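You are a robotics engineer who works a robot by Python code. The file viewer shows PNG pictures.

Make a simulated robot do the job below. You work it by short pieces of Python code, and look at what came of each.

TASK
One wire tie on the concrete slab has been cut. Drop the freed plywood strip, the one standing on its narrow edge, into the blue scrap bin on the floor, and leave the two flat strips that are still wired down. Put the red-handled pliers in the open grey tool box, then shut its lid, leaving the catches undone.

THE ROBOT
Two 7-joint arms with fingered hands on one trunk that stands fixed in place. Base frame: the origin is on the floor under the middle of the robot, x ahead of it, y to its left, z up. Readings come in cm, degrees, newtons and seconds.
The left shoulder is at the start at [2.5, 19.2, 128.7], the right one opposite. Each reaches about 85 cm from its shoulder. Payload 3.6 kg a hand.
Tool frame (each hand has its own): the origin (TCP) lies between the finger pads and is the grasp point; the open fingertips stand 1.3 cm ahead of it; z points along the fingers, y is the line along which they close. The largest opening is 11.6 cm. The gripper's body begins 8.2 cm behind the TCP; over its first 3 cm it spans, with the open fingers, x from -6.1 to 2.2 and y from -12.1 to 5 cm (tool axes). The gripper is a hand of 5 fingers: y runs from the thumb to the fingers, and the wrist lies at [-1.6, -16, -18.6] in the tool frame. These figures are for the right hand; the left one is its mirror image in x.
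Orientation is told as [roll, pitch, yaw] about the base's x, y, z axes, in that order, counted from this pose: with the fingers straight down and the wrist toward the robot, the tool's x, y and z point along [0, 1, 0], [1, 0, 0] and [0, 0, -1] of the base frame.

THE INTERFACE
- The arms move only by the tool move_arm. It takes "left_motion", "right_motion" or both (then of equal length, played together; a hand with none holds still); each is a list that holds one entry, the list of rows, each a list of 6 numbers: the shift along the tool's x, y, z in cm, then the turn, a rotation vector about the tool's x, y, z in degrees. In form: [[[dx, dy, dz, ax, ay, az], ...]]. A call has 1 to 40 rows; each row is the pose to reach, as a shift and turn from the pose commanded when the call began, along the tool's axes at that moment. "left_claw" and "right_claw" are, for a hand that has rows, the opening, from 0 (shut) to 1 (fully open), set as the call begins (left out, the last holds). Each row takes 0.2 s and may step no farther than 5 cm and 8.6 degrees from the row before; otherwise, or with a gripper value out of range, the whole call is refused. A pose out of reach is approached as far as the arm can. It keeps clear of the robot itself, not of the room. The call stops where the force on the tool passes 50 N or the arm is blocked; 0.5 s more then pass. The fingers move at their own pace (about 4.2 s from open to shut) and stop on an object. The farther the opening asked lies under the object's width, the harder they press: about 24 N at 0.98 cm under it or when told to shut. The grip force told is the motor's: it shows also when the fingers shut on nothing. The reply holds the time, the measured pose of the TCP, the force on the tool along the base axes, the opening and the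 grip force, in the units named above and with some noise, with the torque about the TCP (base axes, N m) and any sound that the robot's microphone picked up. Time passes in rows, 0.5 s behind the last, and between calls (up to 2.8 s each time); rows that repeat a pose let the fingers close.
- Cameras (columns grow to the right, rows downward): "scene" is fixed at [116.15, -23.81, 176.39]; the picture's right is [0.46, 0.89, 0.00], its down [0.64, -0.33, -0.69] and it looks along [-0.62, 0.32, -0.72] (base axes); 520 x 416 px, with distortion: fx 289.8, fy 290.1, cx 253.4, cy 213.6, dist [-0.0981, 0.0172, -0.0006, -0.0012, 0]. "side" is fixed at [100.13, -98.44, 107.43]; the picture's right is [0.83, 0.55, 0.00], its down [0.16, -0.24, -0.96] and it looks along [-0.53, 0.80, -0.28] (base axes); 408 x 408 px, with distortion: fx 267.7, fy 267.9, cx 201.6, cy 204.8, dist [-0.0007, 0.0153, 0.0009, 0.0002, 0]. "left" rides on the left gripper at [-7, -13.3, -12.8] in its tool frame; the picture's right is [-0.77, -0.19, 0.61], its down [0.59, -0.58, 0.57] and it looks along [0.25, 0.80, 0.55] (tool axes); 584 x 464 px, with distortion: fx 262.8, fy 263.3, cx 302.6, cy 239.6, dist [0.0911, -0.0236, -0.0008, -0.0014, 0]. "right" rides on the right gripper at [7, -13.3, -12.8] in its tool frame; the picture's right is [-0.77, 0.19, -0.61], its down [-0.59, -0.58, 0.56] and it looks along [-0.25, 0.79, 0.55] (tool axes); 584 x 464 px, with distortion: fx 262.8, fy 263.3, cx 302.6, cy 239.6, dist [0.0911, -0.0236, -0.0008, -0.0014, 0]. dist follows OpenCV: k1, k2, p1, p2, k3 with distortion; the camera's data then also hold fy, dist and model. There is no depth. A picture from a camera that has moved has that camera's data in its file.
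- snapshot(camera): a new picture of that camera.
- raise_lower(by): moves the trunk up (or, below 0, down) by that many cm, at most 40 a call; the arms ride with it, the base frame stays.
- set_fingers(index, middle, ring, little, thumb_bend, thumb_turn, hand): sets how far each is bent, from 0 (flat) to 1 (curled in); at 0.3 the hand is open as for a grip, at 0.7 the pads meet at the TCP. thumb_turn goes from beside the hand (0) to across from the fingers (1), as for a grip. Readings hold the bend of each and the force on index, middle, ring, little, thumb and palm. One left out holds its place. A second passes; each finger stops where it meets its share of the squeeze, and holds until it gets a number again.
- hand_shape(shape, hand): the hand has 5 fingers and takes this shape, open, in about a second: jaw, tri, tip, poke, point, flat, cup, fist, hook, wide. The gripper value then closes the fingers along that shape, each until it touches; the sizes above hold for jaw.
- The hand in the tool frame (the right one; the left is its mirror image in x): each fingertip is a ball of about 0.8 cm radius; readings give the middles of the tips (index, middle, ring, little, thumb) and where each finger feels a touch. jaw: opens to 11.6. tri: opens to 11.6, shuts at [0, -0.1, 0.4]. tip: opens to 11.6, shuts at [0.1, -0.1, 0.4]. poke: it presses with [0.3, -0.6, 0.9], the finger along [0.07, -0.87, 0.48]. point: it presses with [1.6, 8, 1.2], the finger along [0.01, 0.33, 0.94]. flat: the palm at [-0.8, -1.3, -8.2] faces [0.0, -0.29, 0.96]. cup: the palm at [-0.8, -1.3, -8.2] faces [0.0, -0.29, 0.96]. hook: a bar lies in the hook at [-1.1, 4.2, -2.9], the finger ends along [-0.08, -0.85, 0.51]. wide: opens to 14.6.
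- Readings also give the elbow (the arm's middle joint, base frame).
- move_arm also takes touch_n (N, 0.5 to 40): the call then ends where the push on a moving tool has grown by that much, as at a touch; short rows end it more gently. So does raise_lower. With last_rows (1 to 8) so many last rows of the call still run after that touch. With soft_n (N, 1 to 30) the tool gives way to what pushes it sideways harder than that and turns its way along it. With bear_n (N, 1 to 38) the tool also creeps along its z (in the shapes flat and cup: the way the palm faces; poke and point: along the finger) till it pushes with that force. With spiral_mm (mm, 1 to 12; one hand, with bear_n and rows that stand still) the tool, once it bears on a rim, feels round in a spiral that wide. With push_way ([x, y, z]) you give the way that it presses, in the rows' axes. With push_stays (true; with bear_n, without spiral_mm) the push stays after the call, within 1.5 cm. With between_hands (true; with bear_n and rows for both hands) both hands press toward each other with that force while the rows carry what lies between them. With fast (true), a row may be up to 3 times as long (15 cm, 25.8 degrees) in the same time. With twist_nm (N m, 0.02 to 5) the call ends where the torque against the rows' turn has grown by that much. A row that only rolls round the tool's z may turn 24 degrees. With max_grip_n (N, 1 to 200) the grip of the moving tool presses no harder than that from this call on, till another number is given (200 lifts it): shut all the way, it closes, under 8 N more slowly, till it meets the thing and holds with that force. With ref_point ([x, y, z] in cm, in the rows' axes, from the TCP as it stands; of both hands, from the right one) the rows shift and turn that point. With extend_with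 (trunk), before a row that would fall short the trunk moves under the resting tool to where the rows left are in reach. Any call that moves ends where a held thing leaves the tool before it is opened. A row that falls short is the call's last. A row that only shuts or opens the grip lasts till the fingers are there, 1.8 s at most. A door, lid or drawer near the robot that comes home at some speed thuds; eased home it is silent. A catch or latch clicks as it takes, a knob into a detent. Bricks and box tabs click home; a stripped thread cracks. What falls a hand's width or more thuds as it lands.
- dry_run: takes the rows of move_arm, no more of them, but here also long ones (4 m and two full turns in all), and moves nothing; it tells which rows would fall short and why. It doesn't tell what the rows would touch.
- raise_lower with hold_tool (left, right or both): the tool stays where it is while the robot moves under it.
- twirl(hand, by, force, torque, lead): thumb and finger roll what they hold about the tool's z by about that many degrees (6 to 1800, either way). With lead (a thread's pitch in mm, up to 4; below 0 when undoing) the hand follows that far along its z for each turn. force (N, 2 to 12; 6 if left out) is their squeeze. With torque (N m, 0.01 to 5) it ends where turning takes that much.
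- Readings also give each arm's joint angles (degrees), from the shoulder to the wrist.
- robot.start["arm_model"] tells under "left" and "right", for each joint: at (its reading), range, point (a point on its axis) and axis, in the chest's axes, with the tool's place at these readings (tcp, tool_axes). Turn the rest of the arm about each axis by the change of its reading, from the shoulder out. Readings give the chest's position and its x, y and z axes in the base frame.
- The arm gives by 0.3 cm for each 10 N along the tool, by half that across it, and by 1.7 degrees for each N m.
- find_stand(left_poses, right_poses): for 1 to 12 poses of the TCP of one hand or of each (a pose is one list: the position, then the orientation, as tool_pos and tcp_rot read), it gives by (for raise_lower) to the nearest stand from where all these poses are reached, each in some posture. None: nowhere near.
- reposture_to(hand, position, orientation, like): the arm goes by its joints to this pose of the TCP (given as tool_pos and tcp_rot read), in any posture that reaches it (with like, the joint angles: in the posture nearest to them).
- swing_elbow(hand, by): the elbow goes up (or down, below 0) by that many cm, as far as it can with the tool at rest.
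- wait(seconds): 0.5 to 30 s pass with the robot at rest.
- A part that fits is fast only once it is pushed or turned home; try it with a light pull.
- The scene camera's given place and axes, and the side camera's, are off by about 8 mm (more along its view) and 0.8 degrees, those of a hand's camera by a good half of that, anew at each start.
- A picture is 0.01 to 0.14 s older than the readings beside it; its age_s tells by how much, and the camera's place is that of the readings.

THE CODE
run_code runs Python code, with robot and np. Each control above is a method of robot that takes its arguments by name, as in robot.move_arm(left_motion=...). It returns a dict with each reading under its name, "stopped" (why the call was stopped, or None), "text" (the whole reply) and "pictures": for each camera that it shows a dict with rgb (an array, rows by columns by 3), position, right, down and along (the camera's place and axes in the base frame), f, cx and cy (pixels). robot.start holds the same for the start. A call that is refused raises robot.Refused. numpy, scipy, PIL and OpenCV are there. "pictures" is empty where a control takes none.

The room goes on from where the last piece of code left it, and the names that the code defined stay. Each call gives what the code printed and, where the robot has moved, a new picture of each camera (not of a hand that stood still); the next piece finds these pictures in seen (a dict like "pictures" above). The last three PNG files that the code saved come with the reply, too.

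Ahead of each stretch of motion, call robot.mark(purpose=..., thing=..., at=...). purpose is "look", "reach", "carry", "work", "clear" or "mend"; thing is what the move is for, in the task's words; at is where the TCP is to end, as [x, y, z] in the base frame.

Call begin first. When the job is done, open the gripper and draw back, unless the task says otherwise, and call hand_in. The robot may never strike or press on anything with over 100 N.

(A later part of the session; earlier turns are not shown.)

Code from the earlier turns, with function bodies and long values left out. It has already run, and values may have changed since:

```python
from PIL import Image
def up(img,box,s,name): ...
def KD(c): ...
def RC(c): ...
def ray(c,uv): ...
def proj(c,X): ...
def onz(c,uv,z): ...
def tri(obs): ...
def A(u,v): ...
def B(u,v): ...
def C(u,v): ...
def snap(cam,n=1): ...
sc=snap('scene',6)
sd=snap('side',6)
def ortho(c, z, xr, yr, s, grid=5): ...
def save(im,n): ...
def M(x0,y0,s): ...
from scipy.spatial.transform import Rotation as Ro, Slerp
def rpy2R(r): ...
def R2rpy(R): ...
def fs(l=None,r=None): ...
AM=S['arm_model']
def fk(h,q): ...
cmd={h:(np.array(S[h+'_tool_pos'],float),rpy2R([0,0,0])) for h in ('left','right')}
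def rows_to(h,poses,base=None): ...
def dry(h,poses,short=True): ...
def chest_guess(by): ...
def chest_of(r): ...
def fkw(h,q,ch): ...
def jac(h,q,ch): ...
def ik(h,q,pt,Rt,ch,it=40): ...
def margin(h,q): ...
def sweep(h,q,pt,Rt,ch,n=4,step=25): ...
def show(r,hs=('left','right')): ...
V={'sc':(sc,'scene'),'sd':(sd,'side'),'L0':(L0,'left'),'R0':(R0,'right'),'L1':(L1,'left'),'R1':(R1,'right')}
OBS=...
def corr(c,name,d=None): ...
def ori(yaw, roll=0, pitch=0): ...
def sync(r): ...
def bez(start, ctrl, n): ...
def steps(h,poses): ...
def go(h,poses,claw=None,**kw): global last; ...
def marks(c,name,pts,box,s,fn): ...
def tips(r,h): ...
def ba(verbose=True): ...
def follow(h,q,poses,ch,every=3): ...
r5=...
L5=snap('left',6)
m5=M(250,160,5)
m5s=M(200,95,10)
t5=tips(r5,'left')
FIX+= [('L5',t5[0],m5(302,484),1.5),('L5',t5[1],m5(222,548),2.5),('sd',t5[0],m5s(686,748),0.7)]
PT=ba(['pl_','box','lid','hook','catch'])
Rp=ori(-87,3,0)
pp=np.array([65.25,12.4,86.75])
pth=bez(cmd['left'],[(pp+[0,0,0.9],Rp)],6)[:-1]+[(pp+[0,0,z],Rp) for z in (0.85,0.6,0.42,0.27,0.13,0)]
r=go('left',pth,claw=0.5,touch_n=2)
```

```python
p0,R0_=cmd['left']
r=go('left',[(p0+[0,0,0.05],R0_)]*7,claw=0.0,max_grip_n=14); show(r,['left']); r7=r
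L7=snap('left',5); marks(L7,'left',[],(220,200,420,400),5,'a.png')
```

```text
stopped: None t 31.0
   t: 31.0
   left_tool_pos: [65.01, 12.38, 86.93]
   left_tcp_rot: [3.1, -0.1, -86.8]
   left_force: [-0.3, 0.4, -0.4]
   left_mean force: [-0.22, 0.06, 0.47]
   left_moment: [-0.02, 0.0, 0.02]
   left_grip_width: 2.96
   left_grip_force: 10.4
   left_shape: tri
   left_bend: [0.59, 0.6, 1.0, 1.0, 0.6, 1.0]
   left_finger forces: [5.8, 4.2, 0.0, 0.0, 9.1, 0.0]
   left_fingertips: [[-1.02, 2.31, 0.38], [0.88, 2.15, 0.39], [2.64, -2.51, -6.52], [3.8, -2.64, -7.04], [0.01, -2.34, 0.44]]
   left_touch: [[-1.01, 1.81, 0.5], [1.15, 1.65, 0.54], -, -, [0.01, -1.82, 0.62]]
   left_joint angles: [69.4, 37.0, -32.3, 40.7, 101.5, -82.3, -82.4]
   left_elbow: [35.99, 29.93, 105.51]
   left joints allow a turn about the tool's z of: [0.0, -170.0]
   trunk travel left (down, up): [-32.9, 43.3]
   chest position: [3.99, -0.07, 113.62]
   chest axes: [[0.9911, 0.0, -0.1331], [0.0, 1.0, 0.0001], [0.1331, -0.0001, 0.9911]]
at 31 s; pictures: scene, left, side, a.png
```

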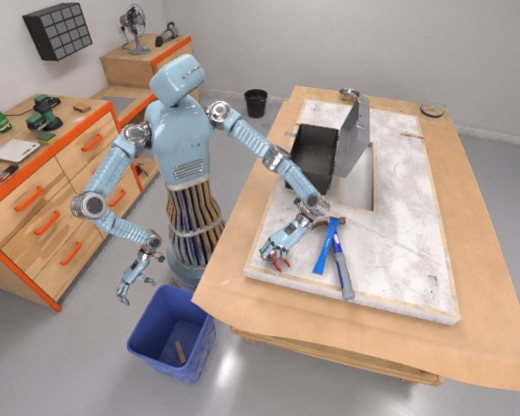

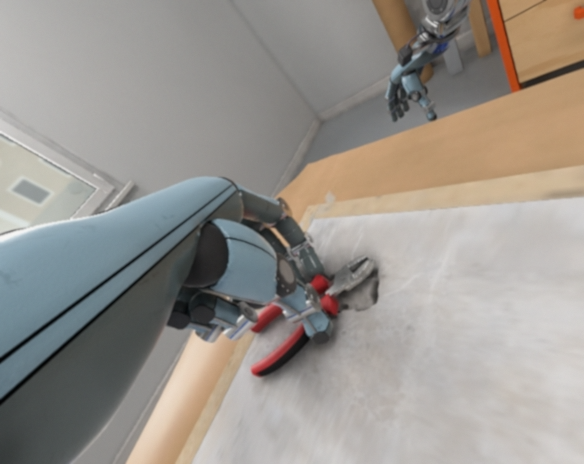

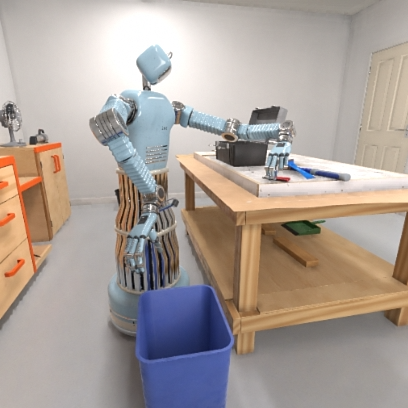

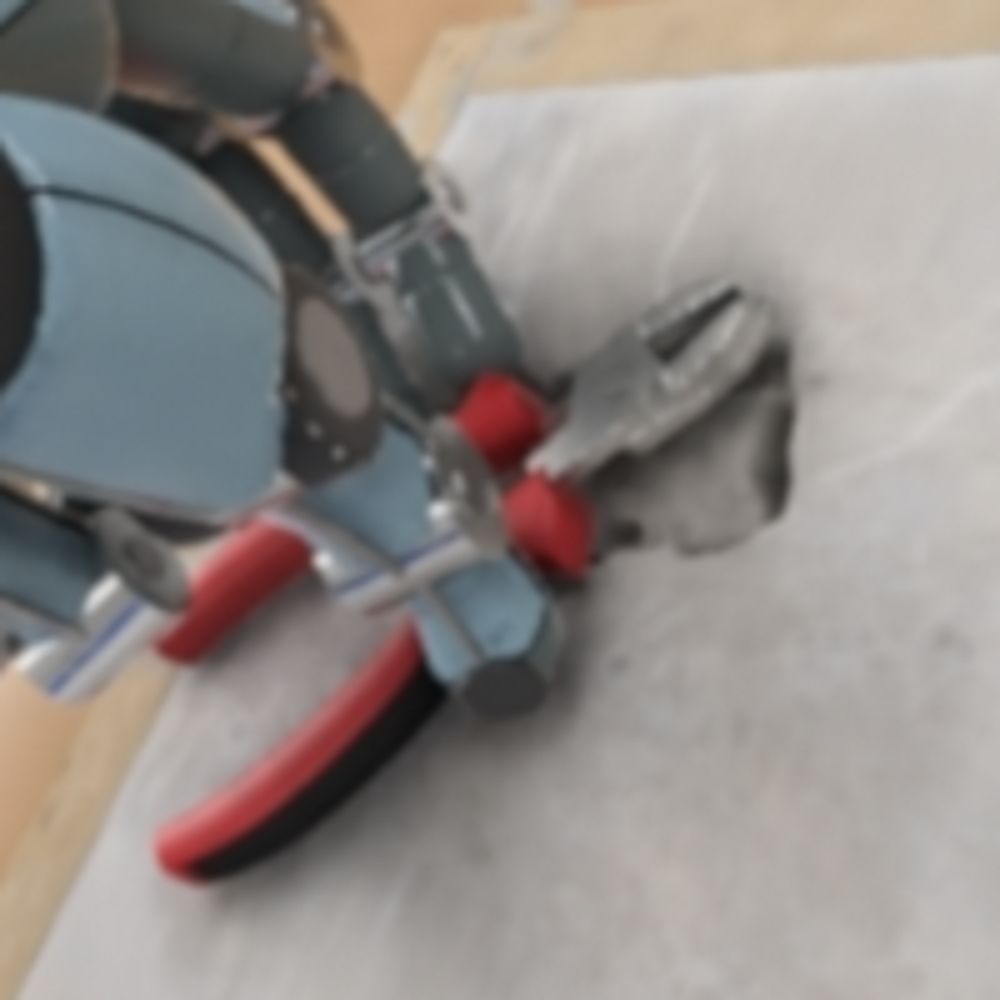

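```python
al=np.radians(45.2); U=np.array([np.cos(al),np.sin(al),0]); Vv=np.array([np.sin(al),-np.cos(al),0]); Z=np.array([0,0,1.])
def W(u,v,z): return u*U+v*Vv+z*Z
def uvz(p): p=np.array(p); return np.stack([p@U,p@Vv,p[...,2]],-1)
def chest_at(z):
    th=np.radians(max(0,2.17+0.365*(128.66-z))); return np.array([30.2*np.sin(th),0,z]),Ro.from_euler('y',th).as_matrix()
def dbox(p,lo,hi): return np.linalg.norm(np.maximum(np.maximum(np.array(lo)-p,p-np.array(hi)),0),axis=-1)
HU,HZ,LR,LT=70.3,98.0,20.4,4.9
def room_d(Pw,phi=105.5,lid=True):
    p=uvz(Pw); ds=[dbox(p,(49.7,-40.2,85),(50,-.9,97.9)),dbox(p,(69.8,-40.2,85),(70.3,-.9,97.9)),dbox(p,(49.7,-1.2,85),(70.1,-.9,97.9)),dbox(p,(49.7,-40.2,85),(70.1,-39.9,97.9)),dbox(p,(43,-11.8,95),(50,-7.6,97)),dbox(p,(43,-34,95),(50,-29.6,97))]
    if lid:
        f=np.radians(phi); du=p[...,0]-HU; dz=p[...,2]-HZ
        l=np.stack([-du*np.cos(f)+dz*np.sin(f),p[...,1],du*np.sin(f)+dz*np.cos(f)],-1); ds.append(dbox(l,(0,-40.2,0),(LR+1,-.9,LT)))
    return np.min(ds,0)
HS={'thtip':((0,-3,.4),.9),'thk':((0,-3.8,-2.3),1.3),'thm':((0,-5,-6),1.9),'thb':((0,-6.5,-10),2.6),'ix':((-1,3,.4),.9),'mid':((1,3,.4),.9),'ixp':((-1.3,4.3,-4.5),1.3),'lit':((5,1,-4),1.3),'palm':((3.5,-2,-10),2.7),'heel':((1.6,-8,-12),3.6),'fl':((1.6,-11.8,-15),4.2),'wr':((1.6,-16,-18.6),6.2),'cam':((-7.3,-14,-13.3),2),'stalk':((-4,-13,-14.5),1.2),'plhead':((-5,0,.7),.7),'plh1':((6.5,2.3,.7),.7),'plh2':((6.5,-2.3,.7),.7)}
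HP=np.array([v[0] for v in HS.values()],float); HR=np.array([v[1] for v in HS.values()]); HN=list(HS)
def clear(p,R,**k):
    d=room_d(p+HP@R.T,**k)-HR; i=d.argmin(); return round(float(d[i]),1),HN[i]
for yaw in (-45,-30,-15,0,15):
    print(yaw,[clear(W(u,-15,87.8),ori(yaw,3,12)) for u in (59,60,61,62)])
ch=chest_at(135.6); st=(cmd['left'][0]+[0,0,22],cmd['left'][1])
q,e,o=ik('left',r7['left_joint angles'],st[0],st[1],ch); print(q,e,o[3])
Rq=ori(-15,3,12); pq=W(60.5,-15,87.8)
path=bez(st,[([48,32,112],ori(-50,3,6)),(pq+[0,0,26],Rq),(pq,Rq)],24)
follow('left',q,path,ch,2); print([clear(*x) for x in path])
```

```text
-45 [(3.3, 'plhead'), (2.6, 'plh2'), (1.6, 'plh2'), (0.6, 'plh2')]
-30 [(3.2, 'plh1'), (2.2, 'plh1'), (1.2, 'plh1'), (0.2, 'plh1')]
-15 [(3.4, 'plh1'), (2.4, 'plh1'), (1.4, 'plh1'), (0.4, 'plh1')]
0 [(3.1, 'thb'), (2.9, 'plh1'), (1.9, 'plh1'), (0.9, 'plh1')]
15 [(2.3, 'heel'), (3.2, 'heel'), (2.9, 'plh1'), (1.9, 'plh1')]
[ 66.11  34.88 -41.92  36.4  108.92 -78.75 -84.7 ] 2.1255115677732097 [ 34.66  23.02 132.65]
1 [ 63.  14. 109.] [  79.   25.  -46.   -2.  112.  -86. -102.] err 0.0 m -4 elb [ 35.  22. 134.] wr [ 62.  30. 128.]
3 [ 60.  18. 110.] [  88.   18.  -46.  -33.  113.  -90. -115.] err 0.0 m -35 elb [ 35.  17. 138.] wr [ 57.  33. 129.]
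5 [ 56.  23. 110.] [  92.   17.  -47.  -52.  113.  -92. -122.] err 0.0 m -54 elb [ 35.  15. 140.] wr [ 51.  37. 130.]
7 [ 51.  29. 111.] [  94.   19.  -49.  -67.  113.  -93. -127.] err 0.0 m -69 elb [ 35.  16. 141.] wr [ 44.  41. 131.]
9 [ 47.  35. 110.] [  93.   23.  -50.  -76.  113.  -94. -131.] err 0.0 m -78 elb [ 35.  19. 141.] wr [ 38.  45. 131.]
11 [ 42.  40. 109.] [  90.   29.  -51.  -80.  114.  -94. -133.] err 0.0 m -82 elb [ 35.  22. 141.] wr [ 32.  49. 130.]
13 [ 38.  45. 107.] [  85.   35.  -50.  -81.  116.  -92. -134.] err 0.0 m -83 elb [ 34.  26. 139.] wr [ 28.  52. 128.]
15 [ 35.  49. 104.] [  78.   40.  -47.  -78.  119.  -90. -134.] err 0.0 m -80 elb [ 33.  29. 136.] wr [ 24.  54. 125.]
17 [33. 52. 99.] [  71.   42.  -42.  -74.  123.  -86. -134.] err 0.0 m -76 elb [ 32.  32. 133.] wr [ 22.  56. 121.]
19 [32. 53. 95.] [  64.   42.  -37.  -68.  127.  -82. -134.] err 0.0 m -70 elb [ 31.  33. 130.] wr [ 21.  57. 116.]
21 [32. 53. 90.] [  58.   42.  -33.  -62.  130.  -78. -133.] err 0.0 m -64 elb [ 30.  34. 127.] wr [ 21.  57. 112.]
23 [32. 53. 88.] [  54.   41.  -31.  -57.  132.  -75. -133.] err 0.0 m -59 elb [ 29.  34. 125.] wr [ 21.  57. 109.]
[(22.8, 'wr'), (21.4, 'wr'), (19.6, 'wr'), (17.7, 'wr'), (15.9, 'wr'), (14.5, 'wr'), (13.7, 'wr'), (13.5, 'wr'), (14.1, 'wr'), (11.3, 'plh2'), (8.8, 'plh2'), (7.9, 'plh2'), (6.4, 'plh1'), (5.7, 'plh1'), (4.9, 'plh1'), (4.2, 'plh1'), (3.4, 'plh1'), (2.2, 'plh1'), (2.0, 'plh1'), (1.9, 'plh1'), (1.9, 'plh1'), (1.9, 'plh1'), (1.9, 'plh1'), (1.9, 'plh1')]
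at 31 s; pictures: none, as the robot has not moved
```

```python
def ik(h,q,pt,Rt,ch,it=60):
    q=np.array(q,float); rg=np.array(AM[h]['range'])
    for i in range(it):
        p,R,o,J=jac(h,q,ch)
        e=np.r_[pt-p,30*Ro.from_matrix(Rt@R.T).as_rotvec()]; n=np.linalg.norm(e)
        if n<0.02: break
        if n>5: e*=5/n
        q=np.clip(q+np.degrees(J.T@np.linalg.solve(J@J.T+1.0*np.eye(6),e)),rg[:,0],rg[:,1])
    return q,n,o
def lidpt(phi,r_,n,v):
    f=np.radians(phi); return W(HU-r_*np.cos(f)+n*np.sin(f),v,HZ+r_*np.sin(f)+n*np.cos(f))
Rq=ori(-10,3,10); pq=W(58.8,-14,87.8); print(clear(pq,Rq))
p1=np.array([60.5,15,92.]); R1_=ori(-80,3,0)
follow('left',r7['left_joint angles'],bez(cmd['left'],[(cmd['left'][0]+[0,0,4],cmd['left'][1]),(p1,R1_)],8),chest_of(r7),2)
for cz in (134,140):
    ch=chest_at(cz); st=(p1+[0,0,cz-113.6],R1_); print('chest',cz)
    q=ik('left',[67.5,42,-31.4,53.8,101.6,-79.9,-76.3],st[0],st[1],ch)[0]; print(q)
    path=bez(st,[([45,32,112],ori(-45,3,6)),(pq+[0,0,26],Rq),(pq,Rq)],24)
    q=follow('left',q,path,ch,4); print(min(clear(*x) for x in path))
    path=bez((pq,Rq),[(pq+[0,0,35],ori(10,0,5)),(W(78,-21,130),ori(45,0,0)),(W(78,-21,115),ori(45,0,0))],20)
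    q=follow('left',q,path,ch,5)
    path=[(lidpt(f,18 if f>50 else 14+4*f/50,2.5,-21),ori(45,0,0 if f>50 else -35*(1-f/50))) for f in np.linspace(105,5,21)]
    q=follow('left',q,path,ch,4)
```

```text
(3.2, 'thb')
1 [65. 12. 88.] [ 70.  38. -32.  43. 102. -83. -80.] err 0.0 m 32 elb [ 36.  30. 106.] wr [ 65.  29. 107.]
3 [64. 13. 90.] [ 67.  42. -31.  52. 102. -82. -74.] err 0.0 m 33 elb [ 35.  33. 106.] wr [ 63.  29. 109.]
5 [62. 14. 91.] [ 62.  47. -29.  64. 103. -80. -66.] err 0.0 m 35 elb [ 33.  36. 105.] wr [ 60.  30. 110.]
7 [60. 15. 92.] [ 59.  51. -28.  72. 103. -78. -61.] err 0.0 m 37 elb [ 31.  38. 105.] wr [ 58.  31. 111.]
chest 134
[ 60.17  43.48 -32.23  54.96 102.77 -79.85 -68.9 ]
3 [ 56.  20. 112.] [ 48.  56. -28.  77. 102. -73. -54.] err 0.0 m 42 elb [ 24.  41. 126.] wr [ 51.  35. 131.]
7 [ 48.  29. 112.] [ 24.  77. -17. 100. 103. -60. -37.] err 0.0 m 44 elb [ 12.  49. 129.] wr [ 40.  41. 132.]
11 [ 40.  40. 110.] [-25.  93.  13. 108. 109. -40. -31.] err 0.0 m 36 elb [  1.  50. 136.] wr [ 29.  48. 130.]
15 [ 34.  48. 104.] [-44.  84.  23. 106.  99. -35. -26.] err 0.0 m 22 elb [ -5.  50. 134.] wr [ 22.  52. 125.]
19 [32. 51. 95.] [-36.  78.   6.  98.  95. -27. -29.] err 0.0 m 30 elb [ -6.  49. 129.] wr [ 20.  54. 116.]
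23 [31. 52. 88.] [-26.  69.  -3.  89.  93. -26. -37.] err 0.0 m 40 elb [ -5.  48. 124.] wr [ 19.  54. 109.]
(3.2, 'thb')
4 [ 32.  53. 104.] [-60.  85.  32. 107.  87. -24.  -1.] err 0.0 m 6 elb [ -7.  49. 137.] wr [ 19.  54. 125.]
9 [ 36.  61. 120.] [-65.  87.  62. 101.  80. -47.  24.] err 0.0 m 1 elb [ -7.  49. 140.] wr [ 22.  56. 140.]
14 [ 39.  69. 121.] [-65.  99.  55.  85.  75. -44.  42.] err 0.0 m 1 elb [ -1.  49. 142.] wr [ 26.  59. 140.]
19 [ 40.  70. 115.] [-66. 106.  41.  81.  70. -31.  56.] err 0.0 m 0 elb [  2.  49. 143.] wr [ 28.  60. 134.]
3 [ 36.  66. 116.] [-65.  94.  50.  97.  59. -43.  59.] err 0.0 m 1 elb [ -4.  49. 141.] wr [ 24.  56. 135.]
7 [ 32.  62. 116.] [-66.  82.  56. 113.  52. -52.  62.] err 0.0 m 0 elb [ -9.  49. 138.] wr [ 19.  52. 134.]
11 [ 28.  58. 113.] [-66.  73.  54. 126.  44. -56.  66.] err 0.0 m 0 elb [-13.  47. 136.] wr [ 15.  48. 132.]
15 [ 26.  55. 108.] [-58.  55.  33. 135.   5. -53.  77.] err 0.0 m 8 elb [-18.  43. 127.] wr [ 10.  42. 123.]
19 [ 25.  55. 103.] [-50.  31.  20. 128. -32. -37.  80.] err 0.0 m 16 elb [-21.  34. 117.] wr [  7.  40. 112.]
20 [ 25.  55. 102.] [-47.  24.  20. 125. -41. -31.  82.] err 0.0 m 19 elb [-20.  31. 114.] wr [  7.  39. 109.]
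chest 140
[ 60.23  43.23 -32.34  54.37 102.76 -79.92 -69.19]
3 [ 56.  20. 117.] [ 46.  55. -29.  76. 102. -72. -55.] err 0.0 m 43 elb [ 24.  41. 131.] wr [ 51.  35. 136.]
7 [ 48.  29. 114.] [ 22.  74. -19.  98. 101. -57. -40.] err 0.0 m 46 elb [ 12.  48. 133.] wr [ 40.  41. 134.]
11 [ 40.  40. 110.] [-16.  89.  -1. 106. 104. -36. -33.] err 0.0 m 38 elb [  2.  51. 139.] wr [ 29.  48. 131.]
15 [ 34.  48. 104.] [-34.  86.   4. 102. 101. -25. -31.] err 0.0 m 32 elb [ -3.  50. 139.] wr [ 22.  52. 125.]
19 [32. 51. 95.] [-26.  74.  -8.  90.  97. -22. -36.] err 0.0 m 40 elb [ -4.  49. 132.] wr [ 20.  54. 116.]
23 [31. 52. 88.] [-19.  63. -11.  78.  99. -24. -49.] err 0.0 m 47 elb [ -3.  47. 126.] wr [ 19.  54. 109.]
(3.2, 'thb')
4 [ 32.  53. 104.] [-50.  93.   8. 102.  81.  -9.   8.] err 0.0 m 16 elb [ -3.  50. 143.] wr [ 19.  54. 125.]
9 [ 36.  61. 120.] [-65.  89.  50. 101.  74. -37.  31.] err 0.0 m 1 elb [ -6.  49. 145.] wr [ 22.  56. 140.]
14 [ 39.  69. 121.] [-63. 102.  41.  85.  69. -33.  53.] err 0.0 m 3 elb [  1.  49. 148.] wr [ 26.  59. 140.]
19 [ 40.  70. 115.] [-66. 117.  20.  79.  57. -16.  85.] err 0.0 m 0 elb [  7.  48. 150.] wr [ 28.  60. 134.]
3 [ 36.  66. 116.] [-58.  97.  32.  96.  49. -35.  72.] err 0.0 m 8 elb [ -2.  50. 146.] wr [ 24.  56. 135.]
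7 [ 32.  62. 116.] [-62.  84.  41. 111.  41. -45.  72.] err 0.0 m 4 elb [ -8.  49. 143.] wr [ 19.  52. 134.]
11 [ 28.  58. 113.] [-64.  76.  40. 123.  31. -50.  77.] err 0.0 m 2 elb [-12.  48. 141.] wr [ 15.  48. 132.]
15 [ 26.  55. 108.] [-54.  56.  20. 129.  -8. -49.  86.] err 0.0 m 12 elb [-17.  43. 131.] wr [ 10.  42. 123.]
19 [ 25.  55. 103.] [-46.  30.  13. 118. -48. -34.  94.] err 0.0 m 20 elb [-19.  33. 121.] wr [  7.  40. 112.]
20 [ 25.  55. 102.] [-44.  23.  15. 114. -61. -28. 100.] err 0.0 m 22 elb [-19.  30. 118.] wr [  7.  39. 109.]
at 31 s; pictures: none, as the robot has not moved
```

```python
p1=np.array([63.0,12.8,94.5]); R1_=ori(-84,4,0)
robot.mark(purpose='carry',thing='red-handled pliers to the grey tool box',at=pq.round(1).tolist())
r=go('left',bez(cmd['left'],[(cmd['left'][0]+[0,0,5],cmd['left'][1]),(p1,R1_)],6)); show(r,['left'])
if not r['stopped'] and r['left_grip_width']>2 and r['left_finger forces'][4]>5:
    r=robot.raise_lower(by=20); show(r); sync(r)
r8=r
```

```text
stopped: None t 32.7
   t: 32.7
   left_tool_pos: [63.06, 12.84, 94.6]
   left_tcp_rot: [3.9, 0.2, -84.3]
   left_force: [0.9, 0.1, -0.7]
   left_moment: [0.01, 0.01, 0.02]
   left_grip_width: 2.81
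   left_grip_force: 14.1
   left_shape: tri
   left_bend: [0.59, 0.6, 1.0, 1.0, 0.6, 1.0]
   left_finger forces: [8.2, 5.3, 0.1, 0.0, 12.0, 0.0]
   left_fingertips: [[-1.02, 2.31, 0.38], [0.96, 2.23, 0.49], [2.64, -2.51, -6.52], [3.79, -2.6, -7.22], [-0.17, -2.27, 0.41]]
   left_touch: [[-1.0, 1.79, 0.43], [1.24, 1.72, 0.82], -, -, [-0.2, -1.81, 0.62]]
   left_joint angles: [67.2, 45.5, -28.8, 61.2, 101.7, -83.1, -65.6]
   left_elbow: [34.16, 34.19, 106.77]
   left joints allow a turn about the tool's z of: [20.0, -120.0]
   trunk travel left (down, up): [-32.9, 43.3]
   chest position: [3.99, -0.06, 113.62]
   chest axes: [[0.9911, 0.0, -0.1332], [0.0, 1.0, 0.0], [0.1332, 0.0, 0.9911]]
stopped: None t 35.6
   t: 35.6
   left_tool_pos: [63.16, 12.78, 114.49]
   left_tcp_rot: [4.0, 0.4, -84.3]
   left_force: [0.2, -0.2, -2.3]
   left_moment: [-0.02, 0.01, 0.01]
   left_grip_width: 2.64
   left_grip_force: 14.0
   left_shape: tri
   left_bend: [0.6, 0.6, 1.0, 1.0, 0.59, 1.0]
   left_finger forces: [7.8, 5.3, 0.0, 0.0, 11.8, 0.0]
   left_fingertips: [[-1.02, 2.31, 0.38], [0.96, 2.23, 0.49], [2.64, -2.51, -6.52], [3.79, -2.6, -7.22], [0.0, -2.29, 0.41]]
   left_touch: [[-1.0, 1.87, 0.47], [1.27, 1.77, 0.96], -, -, [-0.09, -1.86, 0.71]]
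   left_joint angles: [66.8, 31.3, -12.0, 42.0, 81.9, -92.5, -75.2]
   left_elbow: [33.31, 28.22, 127.41]
   right_tool_pos: [40.95, -38.89, 83.71]
   right_tcp_rot: [14.9, 5.2, -78.0]
   right_force: [-0.2, 0.2, 0.4]
   right_moment: [0.02, -0.04, -0.02]
   right_grip_width: 11.51
   right_grip_force: 0.1
   right_shape: jaw
   right_bend: [0.3, 0.3, 0.3, 0.3, 0.24, 0.97]
   right_finger forces: [0.0, 0.0, 0.0, 0.1, 0.1, 0.0]
   right_fingertips: [[0.89, 6.58, 0.46], [-0.95, 6.48, 0.49], [-2.73, 6.69, -0.1], [-4.41, 6.69, -1.92], [-0.07, -6.62, 0.39]]
   right_joint angles: [49.2, 61.9, -100.2, 101.8, -157.3, 79.7, -11.6]
   right_elbow: [21.86, -42.96, 124.11]
   trunk travel left (down, up): [-52.9, 23.3]
   chest position: [0.7, -0.1, 133.65]
   chest axes: [[0.9998, 0.0, -0.0216], [0.0, 1.0, 0.0001], [0.0216, -0.0001, 0.9998]]
at 36 s; pictures: scene, right, left, side
```

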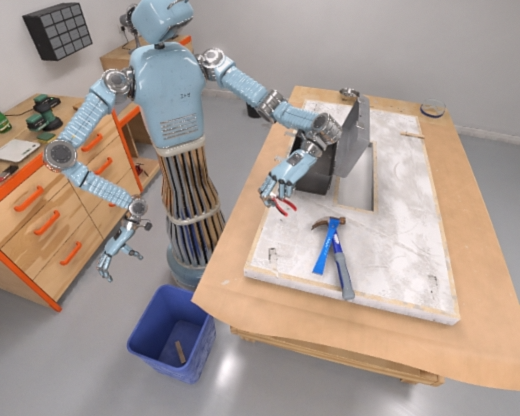

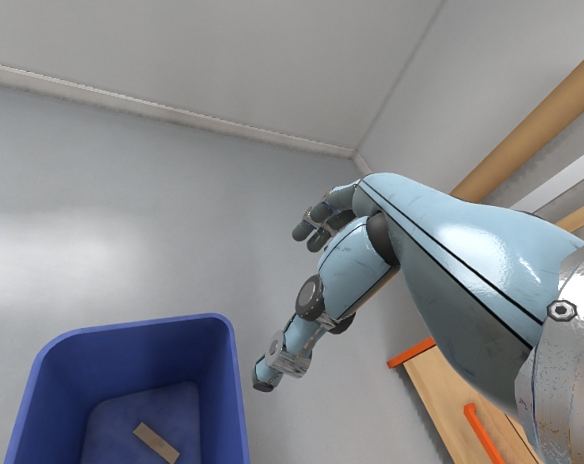

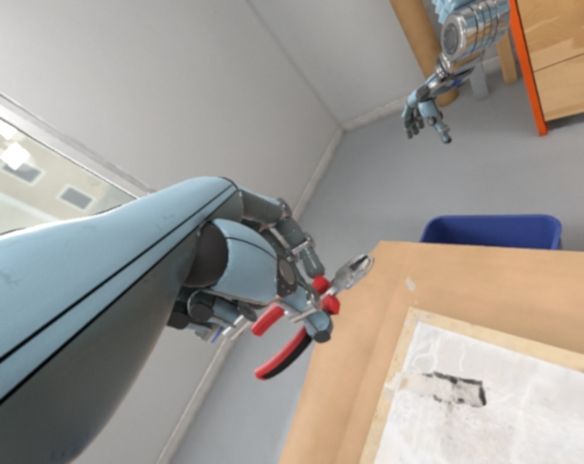

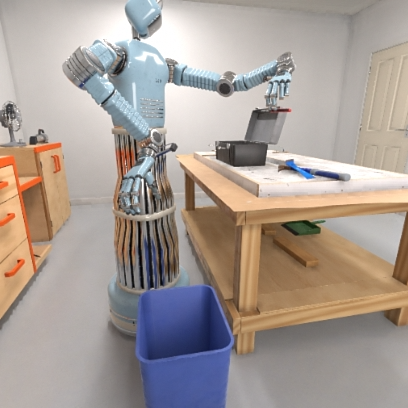

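```python
Rq=ori(-10,6,10); pq=W(59.2,-14,87.8)
path=bez(cmd['left'],[([45,32,113],ori(-45,5,6)),(pq+[0,0,27],Rq),(pq+[0,0,2.5],Rq)],24)
d=dry('left',path+[(pq,Rq)]); print(steps('left',path),d,min(clear(*x) for x in path+[(pq,Rq)]))
if d.startswith('every'):
    robot.mark(purpose='carry',thing='red-handled pliers to the grey tool box',at=pq.round(1).tolist())
    r=go('left',path); show(r,['left']); r9=r
```

```text
(np.float64(3.66), np.float64(5.44)) every row is in reach (3.1, 'thb')
stopped: None t 40.9
   t: 40.9
   left_tool_pos: [31.68, 51.76, 90.27]
   left_tcp_rot: [5.6, 10.1, -10.3]
   left_force: [-0.6, -0.4, -1.2]
   left_moment: [-0.02, -0.01, -0.01]
   left_grip_width: 2.63
   left_grip_force: 14.3
   left_shape: tri
   left_bend: [0.6, 0.6, 1.0, 1.0, 0.59, 1.0]
   left_finger forces: [7.8, 5.4, 0.0, 0.0, 11.7, 0.1]
   left_fingertips: [[-1.02, 2.31, 0.38], [0.96, 2.23, 0.49], [2.64, -2.51, -6.52], [3.79, -2.6, -7.22], [0.0, -2.29, 0.41]]
   left_touch: [[-1.0, 1.76, 0.48], [1.21, 1.62, 0.93], -, -, [-0.04, -1.81, 0.53]]
   left_joint angles: [-18.1, 35.5, 33.8, 96.0, 62.1, -65.3, -44.9]
   left_elbow: [-5.07, 38.49, 110.18]
   left joints allow a turn about the tool's z of: [70.0, -80.0]
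   trunk travel left (down, up): [-52.9, 23.3]
   chest position: [0.65, -0.07, 133.61]
   chest axes: [[0.9998, 0.0, -0.0213], [0.0, 1.0, -0.0001], [0.0213, 0.0001, 0.9998]]
at 41 s; pictures: scene, left, side
```

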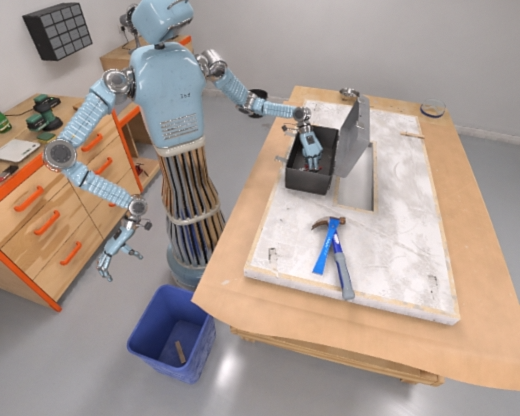

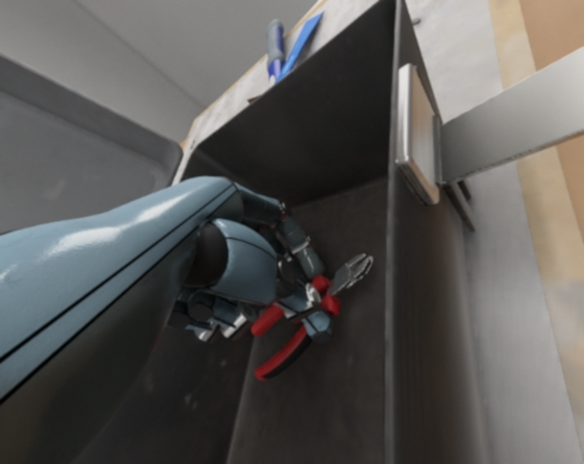

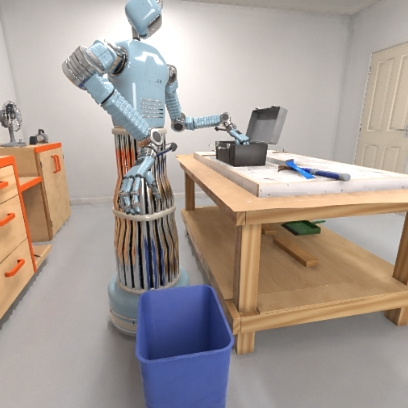

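```python
L9=snap('left',5)
pth=[(W(59.2,-14,z),Rq) for z in (89.9,89.4,88.9,88.5,88.2,87.95,87.75,87.55,87.4,87.25)]
r=go('left',pth,touch_n=2); show(r,['left']); r10=r
```

```text
RESYNC
stopped: stopped in row 10 (left hand): the force on the tool changed by as much as was asked; the commanded pose now lies on the row's line, as far along as the tool got t 43.5
   t: 43.5
   left_tool_pos: [31.5, 51.77, 87.58]
   left_tcp_rot: [5.6, 10.0, -10.3]
   left_force: [1.0, -0.4, -0.3]
   left_moment: [-0.01, -0.03, 0.01]
   left_grip_width: 2.62
   left_grip_force: 13.9
   left_shape: tri
   left_bend: [0.6, 0.6, 1.0, 1.0, 0.58, 1.0]
   left_finger forces: [8.4, 5.2, 0.1, 0.1, 11.9, 0.0]
   left_fingertips: [[-1.02, 2.31, 0.38], [0.96, 2.23, 0.49], [2.64, -2.51, -6.52], [3.79, -2.6, -7.22], [0.0, -2.29, 0.41]]
   left_touch: [[-0.99, 1.78, 0.53], [1.29, 1.61, 0.9], -, -, [-0.08, -1.8, 0.61]]
   left_joint angles: [-16.8, 33.3, 32.9, 91.7, 61.4, -63.0, -49.0]
   left_elbow: [-4.62, 37.32, 109.05]
   left joints allow a turn about the tool's z of: [60.0, -70.0]
   trunk travel left (down, up): [-52.9, 23.3]
   chest position: [0.55, 0.06, 133.67]
   chest axes: [[0.9998, 0.0, -0.0212], [0.0, 1.0, 0.0001], [0.0212, -0.0001, 0.9998]]
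   stopped in row 10 (left hand): the force on the tool changed by as much as was asked; the commanded pose now lies on the row's line, as far along as the tool got
at 43 s; pictures: scene, left, side
```

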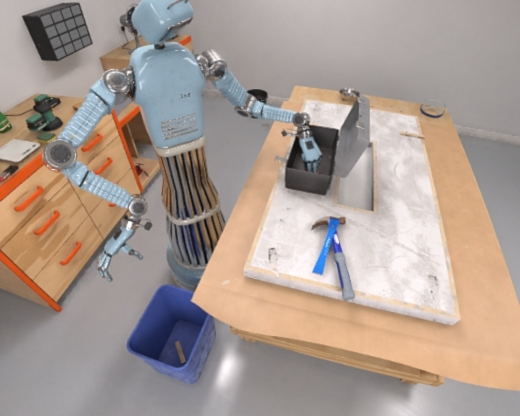

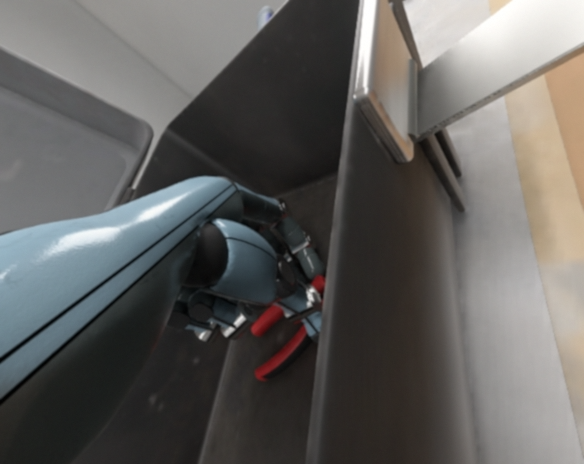

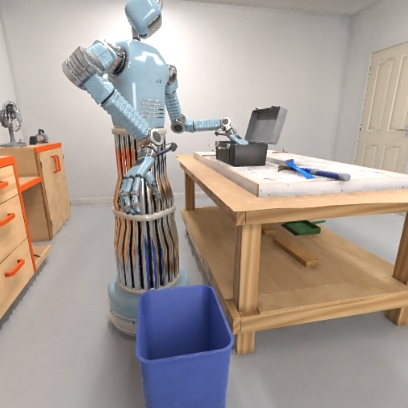

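```python
def lidpose(phi,v=-19,yA=-3.4,zA=-2.4):
    dl=-15.5+41*np.tanh((105.5-phi)/41); R=ori(45.2,0,phi-90+dl)
    return lidpt(phi,LR,0,v)-R@np.array([0,yA,zA]),R
g0=lidpose(102.7); print(uvz(g0[0]),R2rpy(g0[1]),uvz(lidpt(105.5,LR,0,-19)),uvz(lidpt(105.5,LR,LT,-19)))
for k in ('plhead','plh1','plh2'): HS.pop(k,None)
HS.update({'thtip':((0,-4.2,.4),.9),'thk':((0,-4.9,-2.3),1.3),'ix':((-1,4.2,.4),.9),'mid':((1,4.2,.4),.9),'ixp':((-1.3,5,-4.5),1.3)})
HP=np.array([v[0] for v in HS.values()],float); HR=np.array([v[1] for v in HS.values()]); HN=list(HS)
p0,R0_=cmd['left']
rel=[(p0+[0,0,z],R0_) for z in (0,.05,.13,.22,.32,.45)]
pre=(W(77,-19,121.5),g0[1])
out=bez(rel[-1],[(p0+[0,0,17],R0_),(W(60,-17,123),ori(35,0,2)),(W(68,-19,124),g0[1]),pre],22)
arc=[lidpose(f) for f in np.linspace(102.7,9,11)]
print(steps('left',rel+out),[clear(*x) for x in rel+out]); print(dry('left',rel+out+arc))
q=follow('left',r10['left_joint angles'],rel+out+arc,chest_of(r10),3)
print([clear(*x,lid=False) for x in arc])
```

```text
[ 78.19 -19.   115.5 ] [ 0.  -0.  45.2] [ 75.75 -19.   117.66] [ 80.47 -19.   116.35]
(np.float64(3.3), np.float64(5.68)) [(2.9, 'thb'), (2.9, 'thb'), (2.9, 'thb'), (2.9, 'thb'), (3.0, 'thb'), (3.0, 'thb'), (3.3, 'thb'), (4.0, 'thb'), (4.5, 'thm'), (4.9, 'thk'), (5.6, 'thtip'), (6.4, 'mid'), (7.3, 'mid'), (7.5, 'mid'), (7.6, 'mid'), (7.4, 'mid'), (7.0, 'mid'), (6.4, 'mid'), (5.5, 'mid'), (4.4, 'mid'), (3.4, 'mid'), (2.7, 'mid'), (2.4, 'ix'), (2.6, 'ix'), (2.8, 'ix'), (2.8, 'ix'), (2.9, 'ix'), (2.9, 'ix')]
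every row is in reach
2 [32. 52. 88.] [-17.  33.  33.  92.  61. -63. -49.] err 0.0 m 49 elb [ -5.  38. 109.] wr [ 19.  54. 109.]
5 [32. 52. 88.] [-17.  33.  33.  93.  61. -63. -48.] err 0.0 m 49 elb [ -5.  38. 109.] wr [ 19.  54. 109.]
8 [31. 52. 93.] [-19.  36.  36. 100.  62. -68. -41.] err 0.0 m 44 elb [ -6.  39. 110.] wr [ 19.  54. 114.]
11 [ 31.  53. 101.] [-20.  40.  43. 110.  61. -76. -25.] err 0.0 m 34 elb [ -6.  41. 112.] wr [ 18.  53. 122.]
14 [ 32.  54. 111.] [-17.  46.  51. 118.  57. -85.  -4.] err 0.0 m 26 elb [ -5.  43. 115.] wr [ 18.  51. 131.]
17 [ 33.  57. 118.] [-12.  55.  54. 117.  51. -93.  14.] err 0.0 m 22 elb [ -1.  46. 118.] wr [ 19.  51. 138.]
20 [ 35.  61. 122.] [ -6.  62.  50. 110.  45. -94.  23.] err 0.0 m 21 elb [  2.  48. 121.] wr [ 22.  52. 141.]
23 [ 38.  65. 122.] [ -0.  65.  44.  99.  41. -90.  24.] err 0.0 m 25 elb [  4.  48. 122.] wr [ 26.  55. 141.]
26 [ 40.  68. 122.] [  4.  67.  39.  91.  40. -85.  23.] err 0.0 m 30 elb [  6.  49. 123.] wr [ 28.  57. 140.]
29 [ 39.  67. 116.] [ -2.  60.  39.  97.  36. -81.  25.] err 0.0 m 34 elb [  4.  47. 120.] wr [ 27.  56. 135.]
32 [ 33.  60. 115.] [-18.  45.  47. 125.  29. -79.  30.] err 0.0 m 19 elb [ -5.  43. 114.] wr [ 18.  48. 130.]
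35 [ 28.  55. 110.] [-32.  12.  40. 138.   4. -43.  28.] err 0.0 m 6 elb [-14.  27. 108.] wr [ 10.  39. 118.]
38 [ 25.  52. 103.] [-28. -15.  43. 113. -11.  22.  22.] err 0.0 m 8 elb [-10.  12. 106.] wr [  6.  36. 100.]
[(16.7, 'thtip'), (16.8, 'thtip'), (16.8, 'thtip'), (16.9, 'ix'), (16.2, 'ix'), (15.6, 'ix'), (12.8, 'thtip'), (9.8, 'thtip'), (6.8, 'thtip'), (3.8, 'thtip'), (0.7, 'thk')]
at 43 s; pictures: scene, side
```

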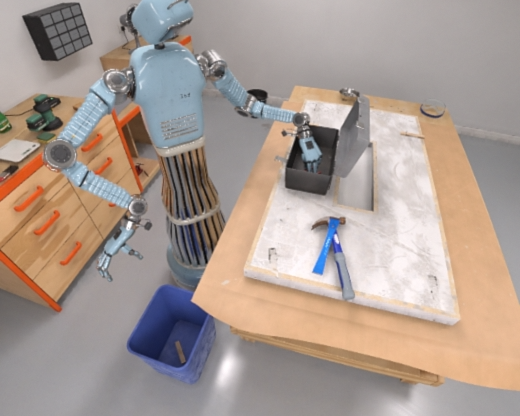

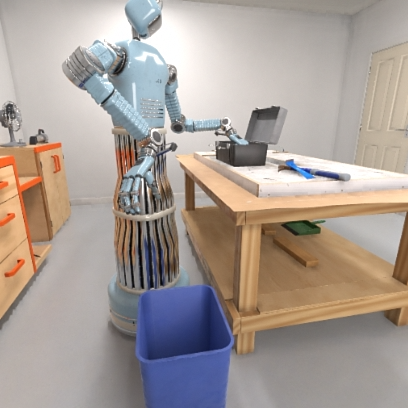

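```python
robot.mark(purpose='clear',thing='red-handled pliers, left in the tool box',at=rel[-1][0].round(1).tolist())
r=go('left',[(p0+[0,0,z],R0_) for z in (.03,.15,.3,.45)],claw=0.55); print(r['stopped'],r['left_grip_width'],r['left_finger forces'],r['left_force'])
if not r['stopped'] and max(r['left_finger forces'])<1.5:
    robot.mark(purpose='reach',thing='lid of the grey tool box',at=g0[0].round(1).tolist())
    r=go('left',out)
show(r,['left']); r11=r
```

```text
None 6.7 [2.0, 0.1, 0.0, 0.0, 0.1, 0.0] [1.2, 1.3, 2.1]
stopped: None t 45.6
   t: 45.6
   left_tool_pos: [31.69, 51.7, 87.93]
   left_tcp_rot: [5.6, 9.8, -10.3]
   left_force: [1.2, 1.3, 2.1]
   left_moment: [-0.05, -0.1, 0.03]
   left_grip_width: 6.7
   left_grip_force: 0.0
   left_shape: tri
   left_bend: [0.45, 0.48, 0.95, 0.96, 0.47, 0.99]
   left_finger forces: [2.0, 0.1, 0.0, 0.0, 0.1, 0.0]
   left_fingertips: [[-0.94, 4.42, 0.43], [1.1, 3.94, 0.52], [2.57, -2.71, -5.24], [3.67, -2.98, -6.01], [0.0, -4.13, 0.42]]
   left_touch: [[-1.31, 4.51, 1.28], -, -, -, -]
   left_joint angles: [-17.1, 33.4, 33.1, 92.6, 61.5, -63.2, -48.4]
   left_elbow: [-4.83, 37.71, 109.59]
   left joints allow a turn about the tool's z of: [60.0, -70.0]
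   trunk travel left (down, up): [-52.9, 23.3]
   chest position: [0.57, 0.05, 133.67]
   chest axes: [[0.9998, -0.0006, -0.0213], [0.0006, 1.0, 0.0001], [0.0213, -0.0002, 0.9998]]
   heard: thud
at 46 s; pictures: scene, left, side
```

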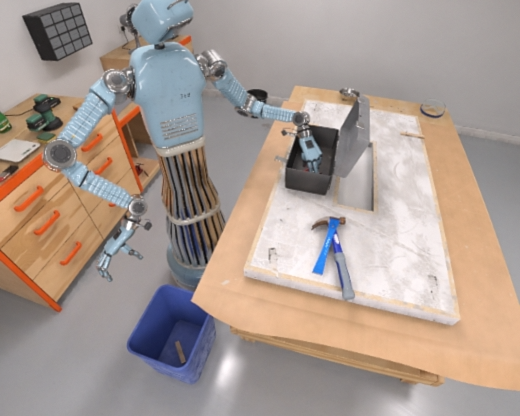

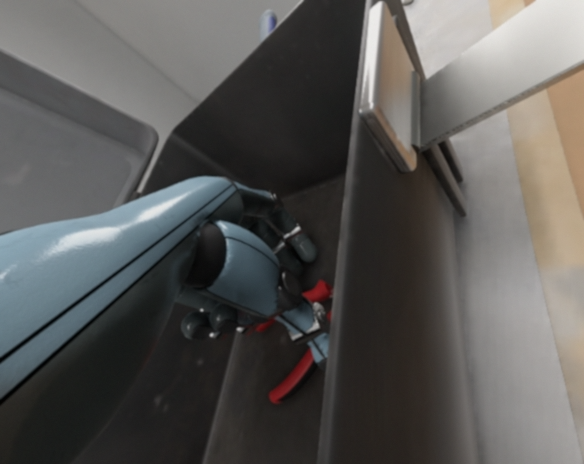

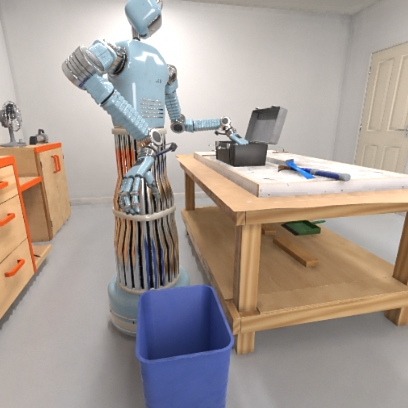

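```python
sA=snap('scene',6); sB=snap('side',6)
def side_by(ims,box,s,fn):
    x0,y0,x1,y1=box
    save(np.hstack([np.array(Image.fromarray(i[y0:y1,x0:x1]).resize(((x1-x0)*s,(y1-y0)*s),Image.BICUBIC)) for i in ims]),fn)
def dif(a,b): return np.clip(np.abs(a['rgb'].astype(int)-b['rgb'].astype(int))*4,0,255).astype(np.uint8)
side_by([sA['rgb'],dif(sA,sc)],(230,70,480,340),3,'a.png'); side_by([sB['rgb'],dif(sB,sd)],(170,90,360,200),4,'b.png')
```

```text
at 46 s; pictures: a.png, b.png
```

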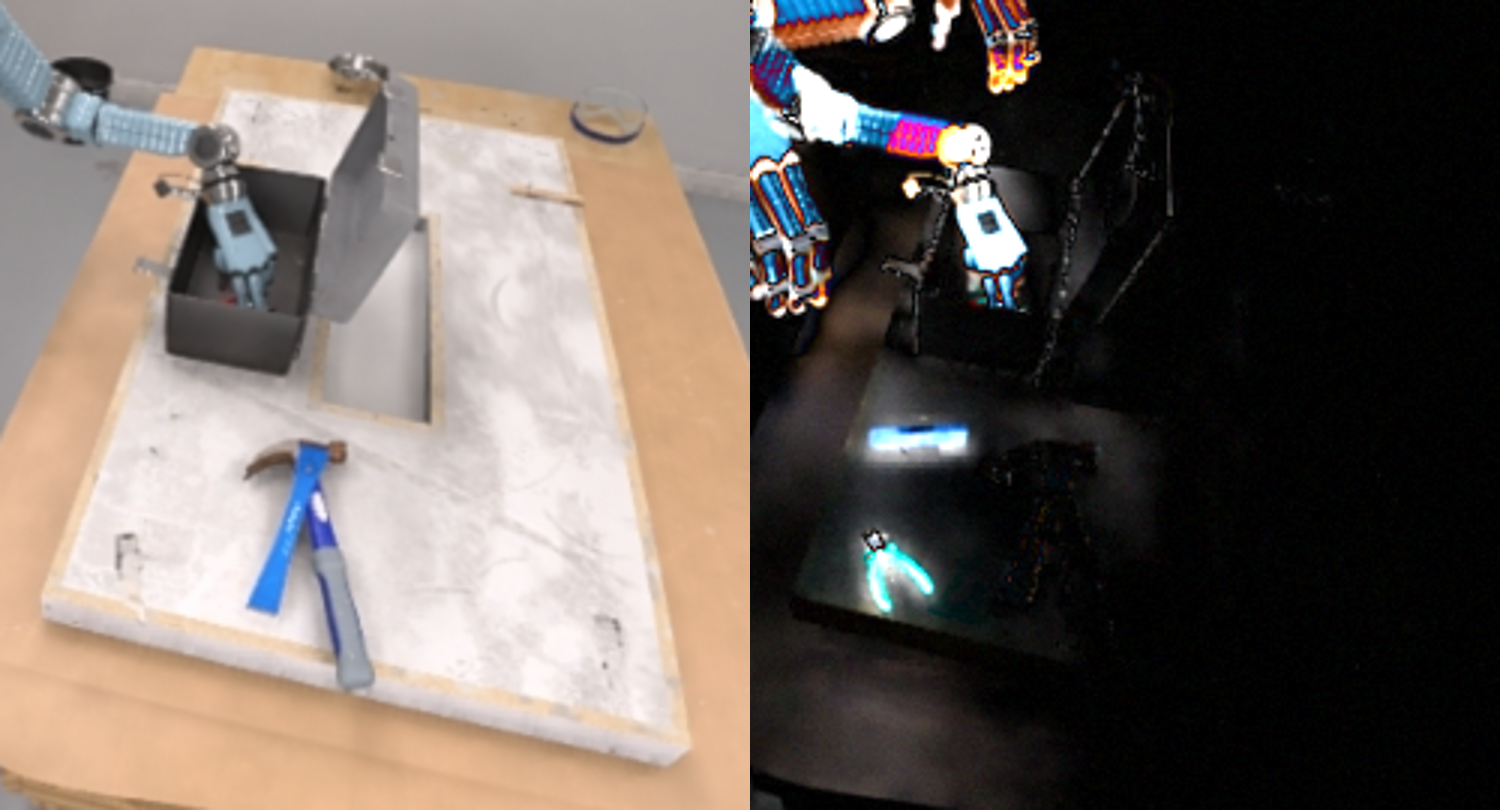

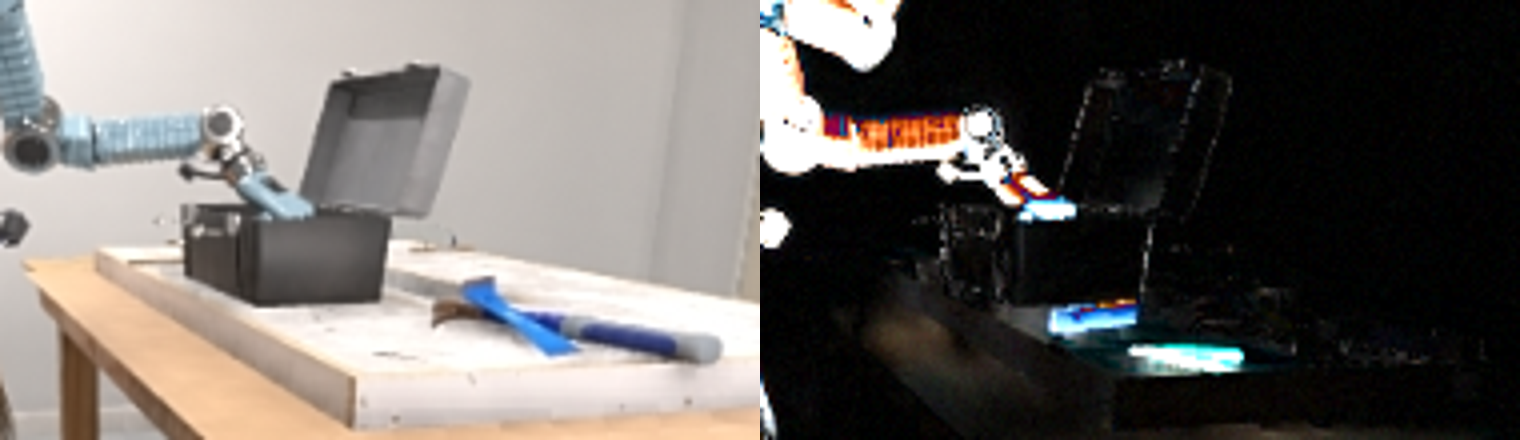

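```python
robot.mark(purpose='reach',thing='lid of the grey tool box',at=g0[0].round(1).tolist())
r=go('left',out); show(r,['left']); r12=r
L12=snap('left',6); s12c=snap('scene',6); s12d=snap('side',6)
edge=[lidpt(105.5,LR,n,v) for n in (0,LT) for v in (-.9,-5,-10,-15,-20,-25,-30,-40.2)]+[W(HU,v,HZ) for v in (-.9,-10,-20,-40.2)]+[W(49.7,v,97.9) for v in (-.9,-20,-40.2)]
marks(L12,'left',edge,(200,150,584,464),3,'a.png')
marks(s12d,'side',edge+list(tips(r12,'left')),(200,70,310,180),9,'b.png')
marks(s12c,'scene',edge+list(tips(r12,'left')),(275,70,395,200),8,'c.png')
```

```text
stopped: None t 50.3
   t: 50.3
   left_tool_pos: [40.76, 68.04, 121.58]
   left_tcp_rot: [0.3, 0.0, 45.5]
   left_force: [0.7, 0.6, 0.4]
   left_moment: [-0.01, 0.0, 0.0]
   left_grip_width: 6.55
   left_grip_force: 0.0
   left_shape: tri
   left_bend: [0.48, 0.48, 0.95, 0.96, 0.47, 0.99]
   left_finger forces: [0.0, 0.0, 0.1, 0.1, 0.0, 0.1]
   left_fingertips: [[-0.87, 4.01, 0.52], [1.1, 3.94, 0.52], [2.57, -2.71, -5.24], [3.67, -2.98, -6.01], [0.0, -4.13, 0.42]]
   left_joint angles: [5.3, 67.5, 38.2, 89.8, 39.3, -84.8, 22.4]
   left_elbow: [6.65, 48.9, 123.77]
   left joints allow a turn about the tool's z of: [60.0, -60.0]
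   trunk travel left (down, up): [-52.9, 23.3]
   chest position: [0.67, -0.01, 133.6]
   chest axes: [[0.9998, 0.0, -0.0216], [0.0, 1.0, -0.0003], [0.0216, 0.0003, 0.9998]]
at 50 s; pictures: scene, left, side, a.png, b.png, c.png
```

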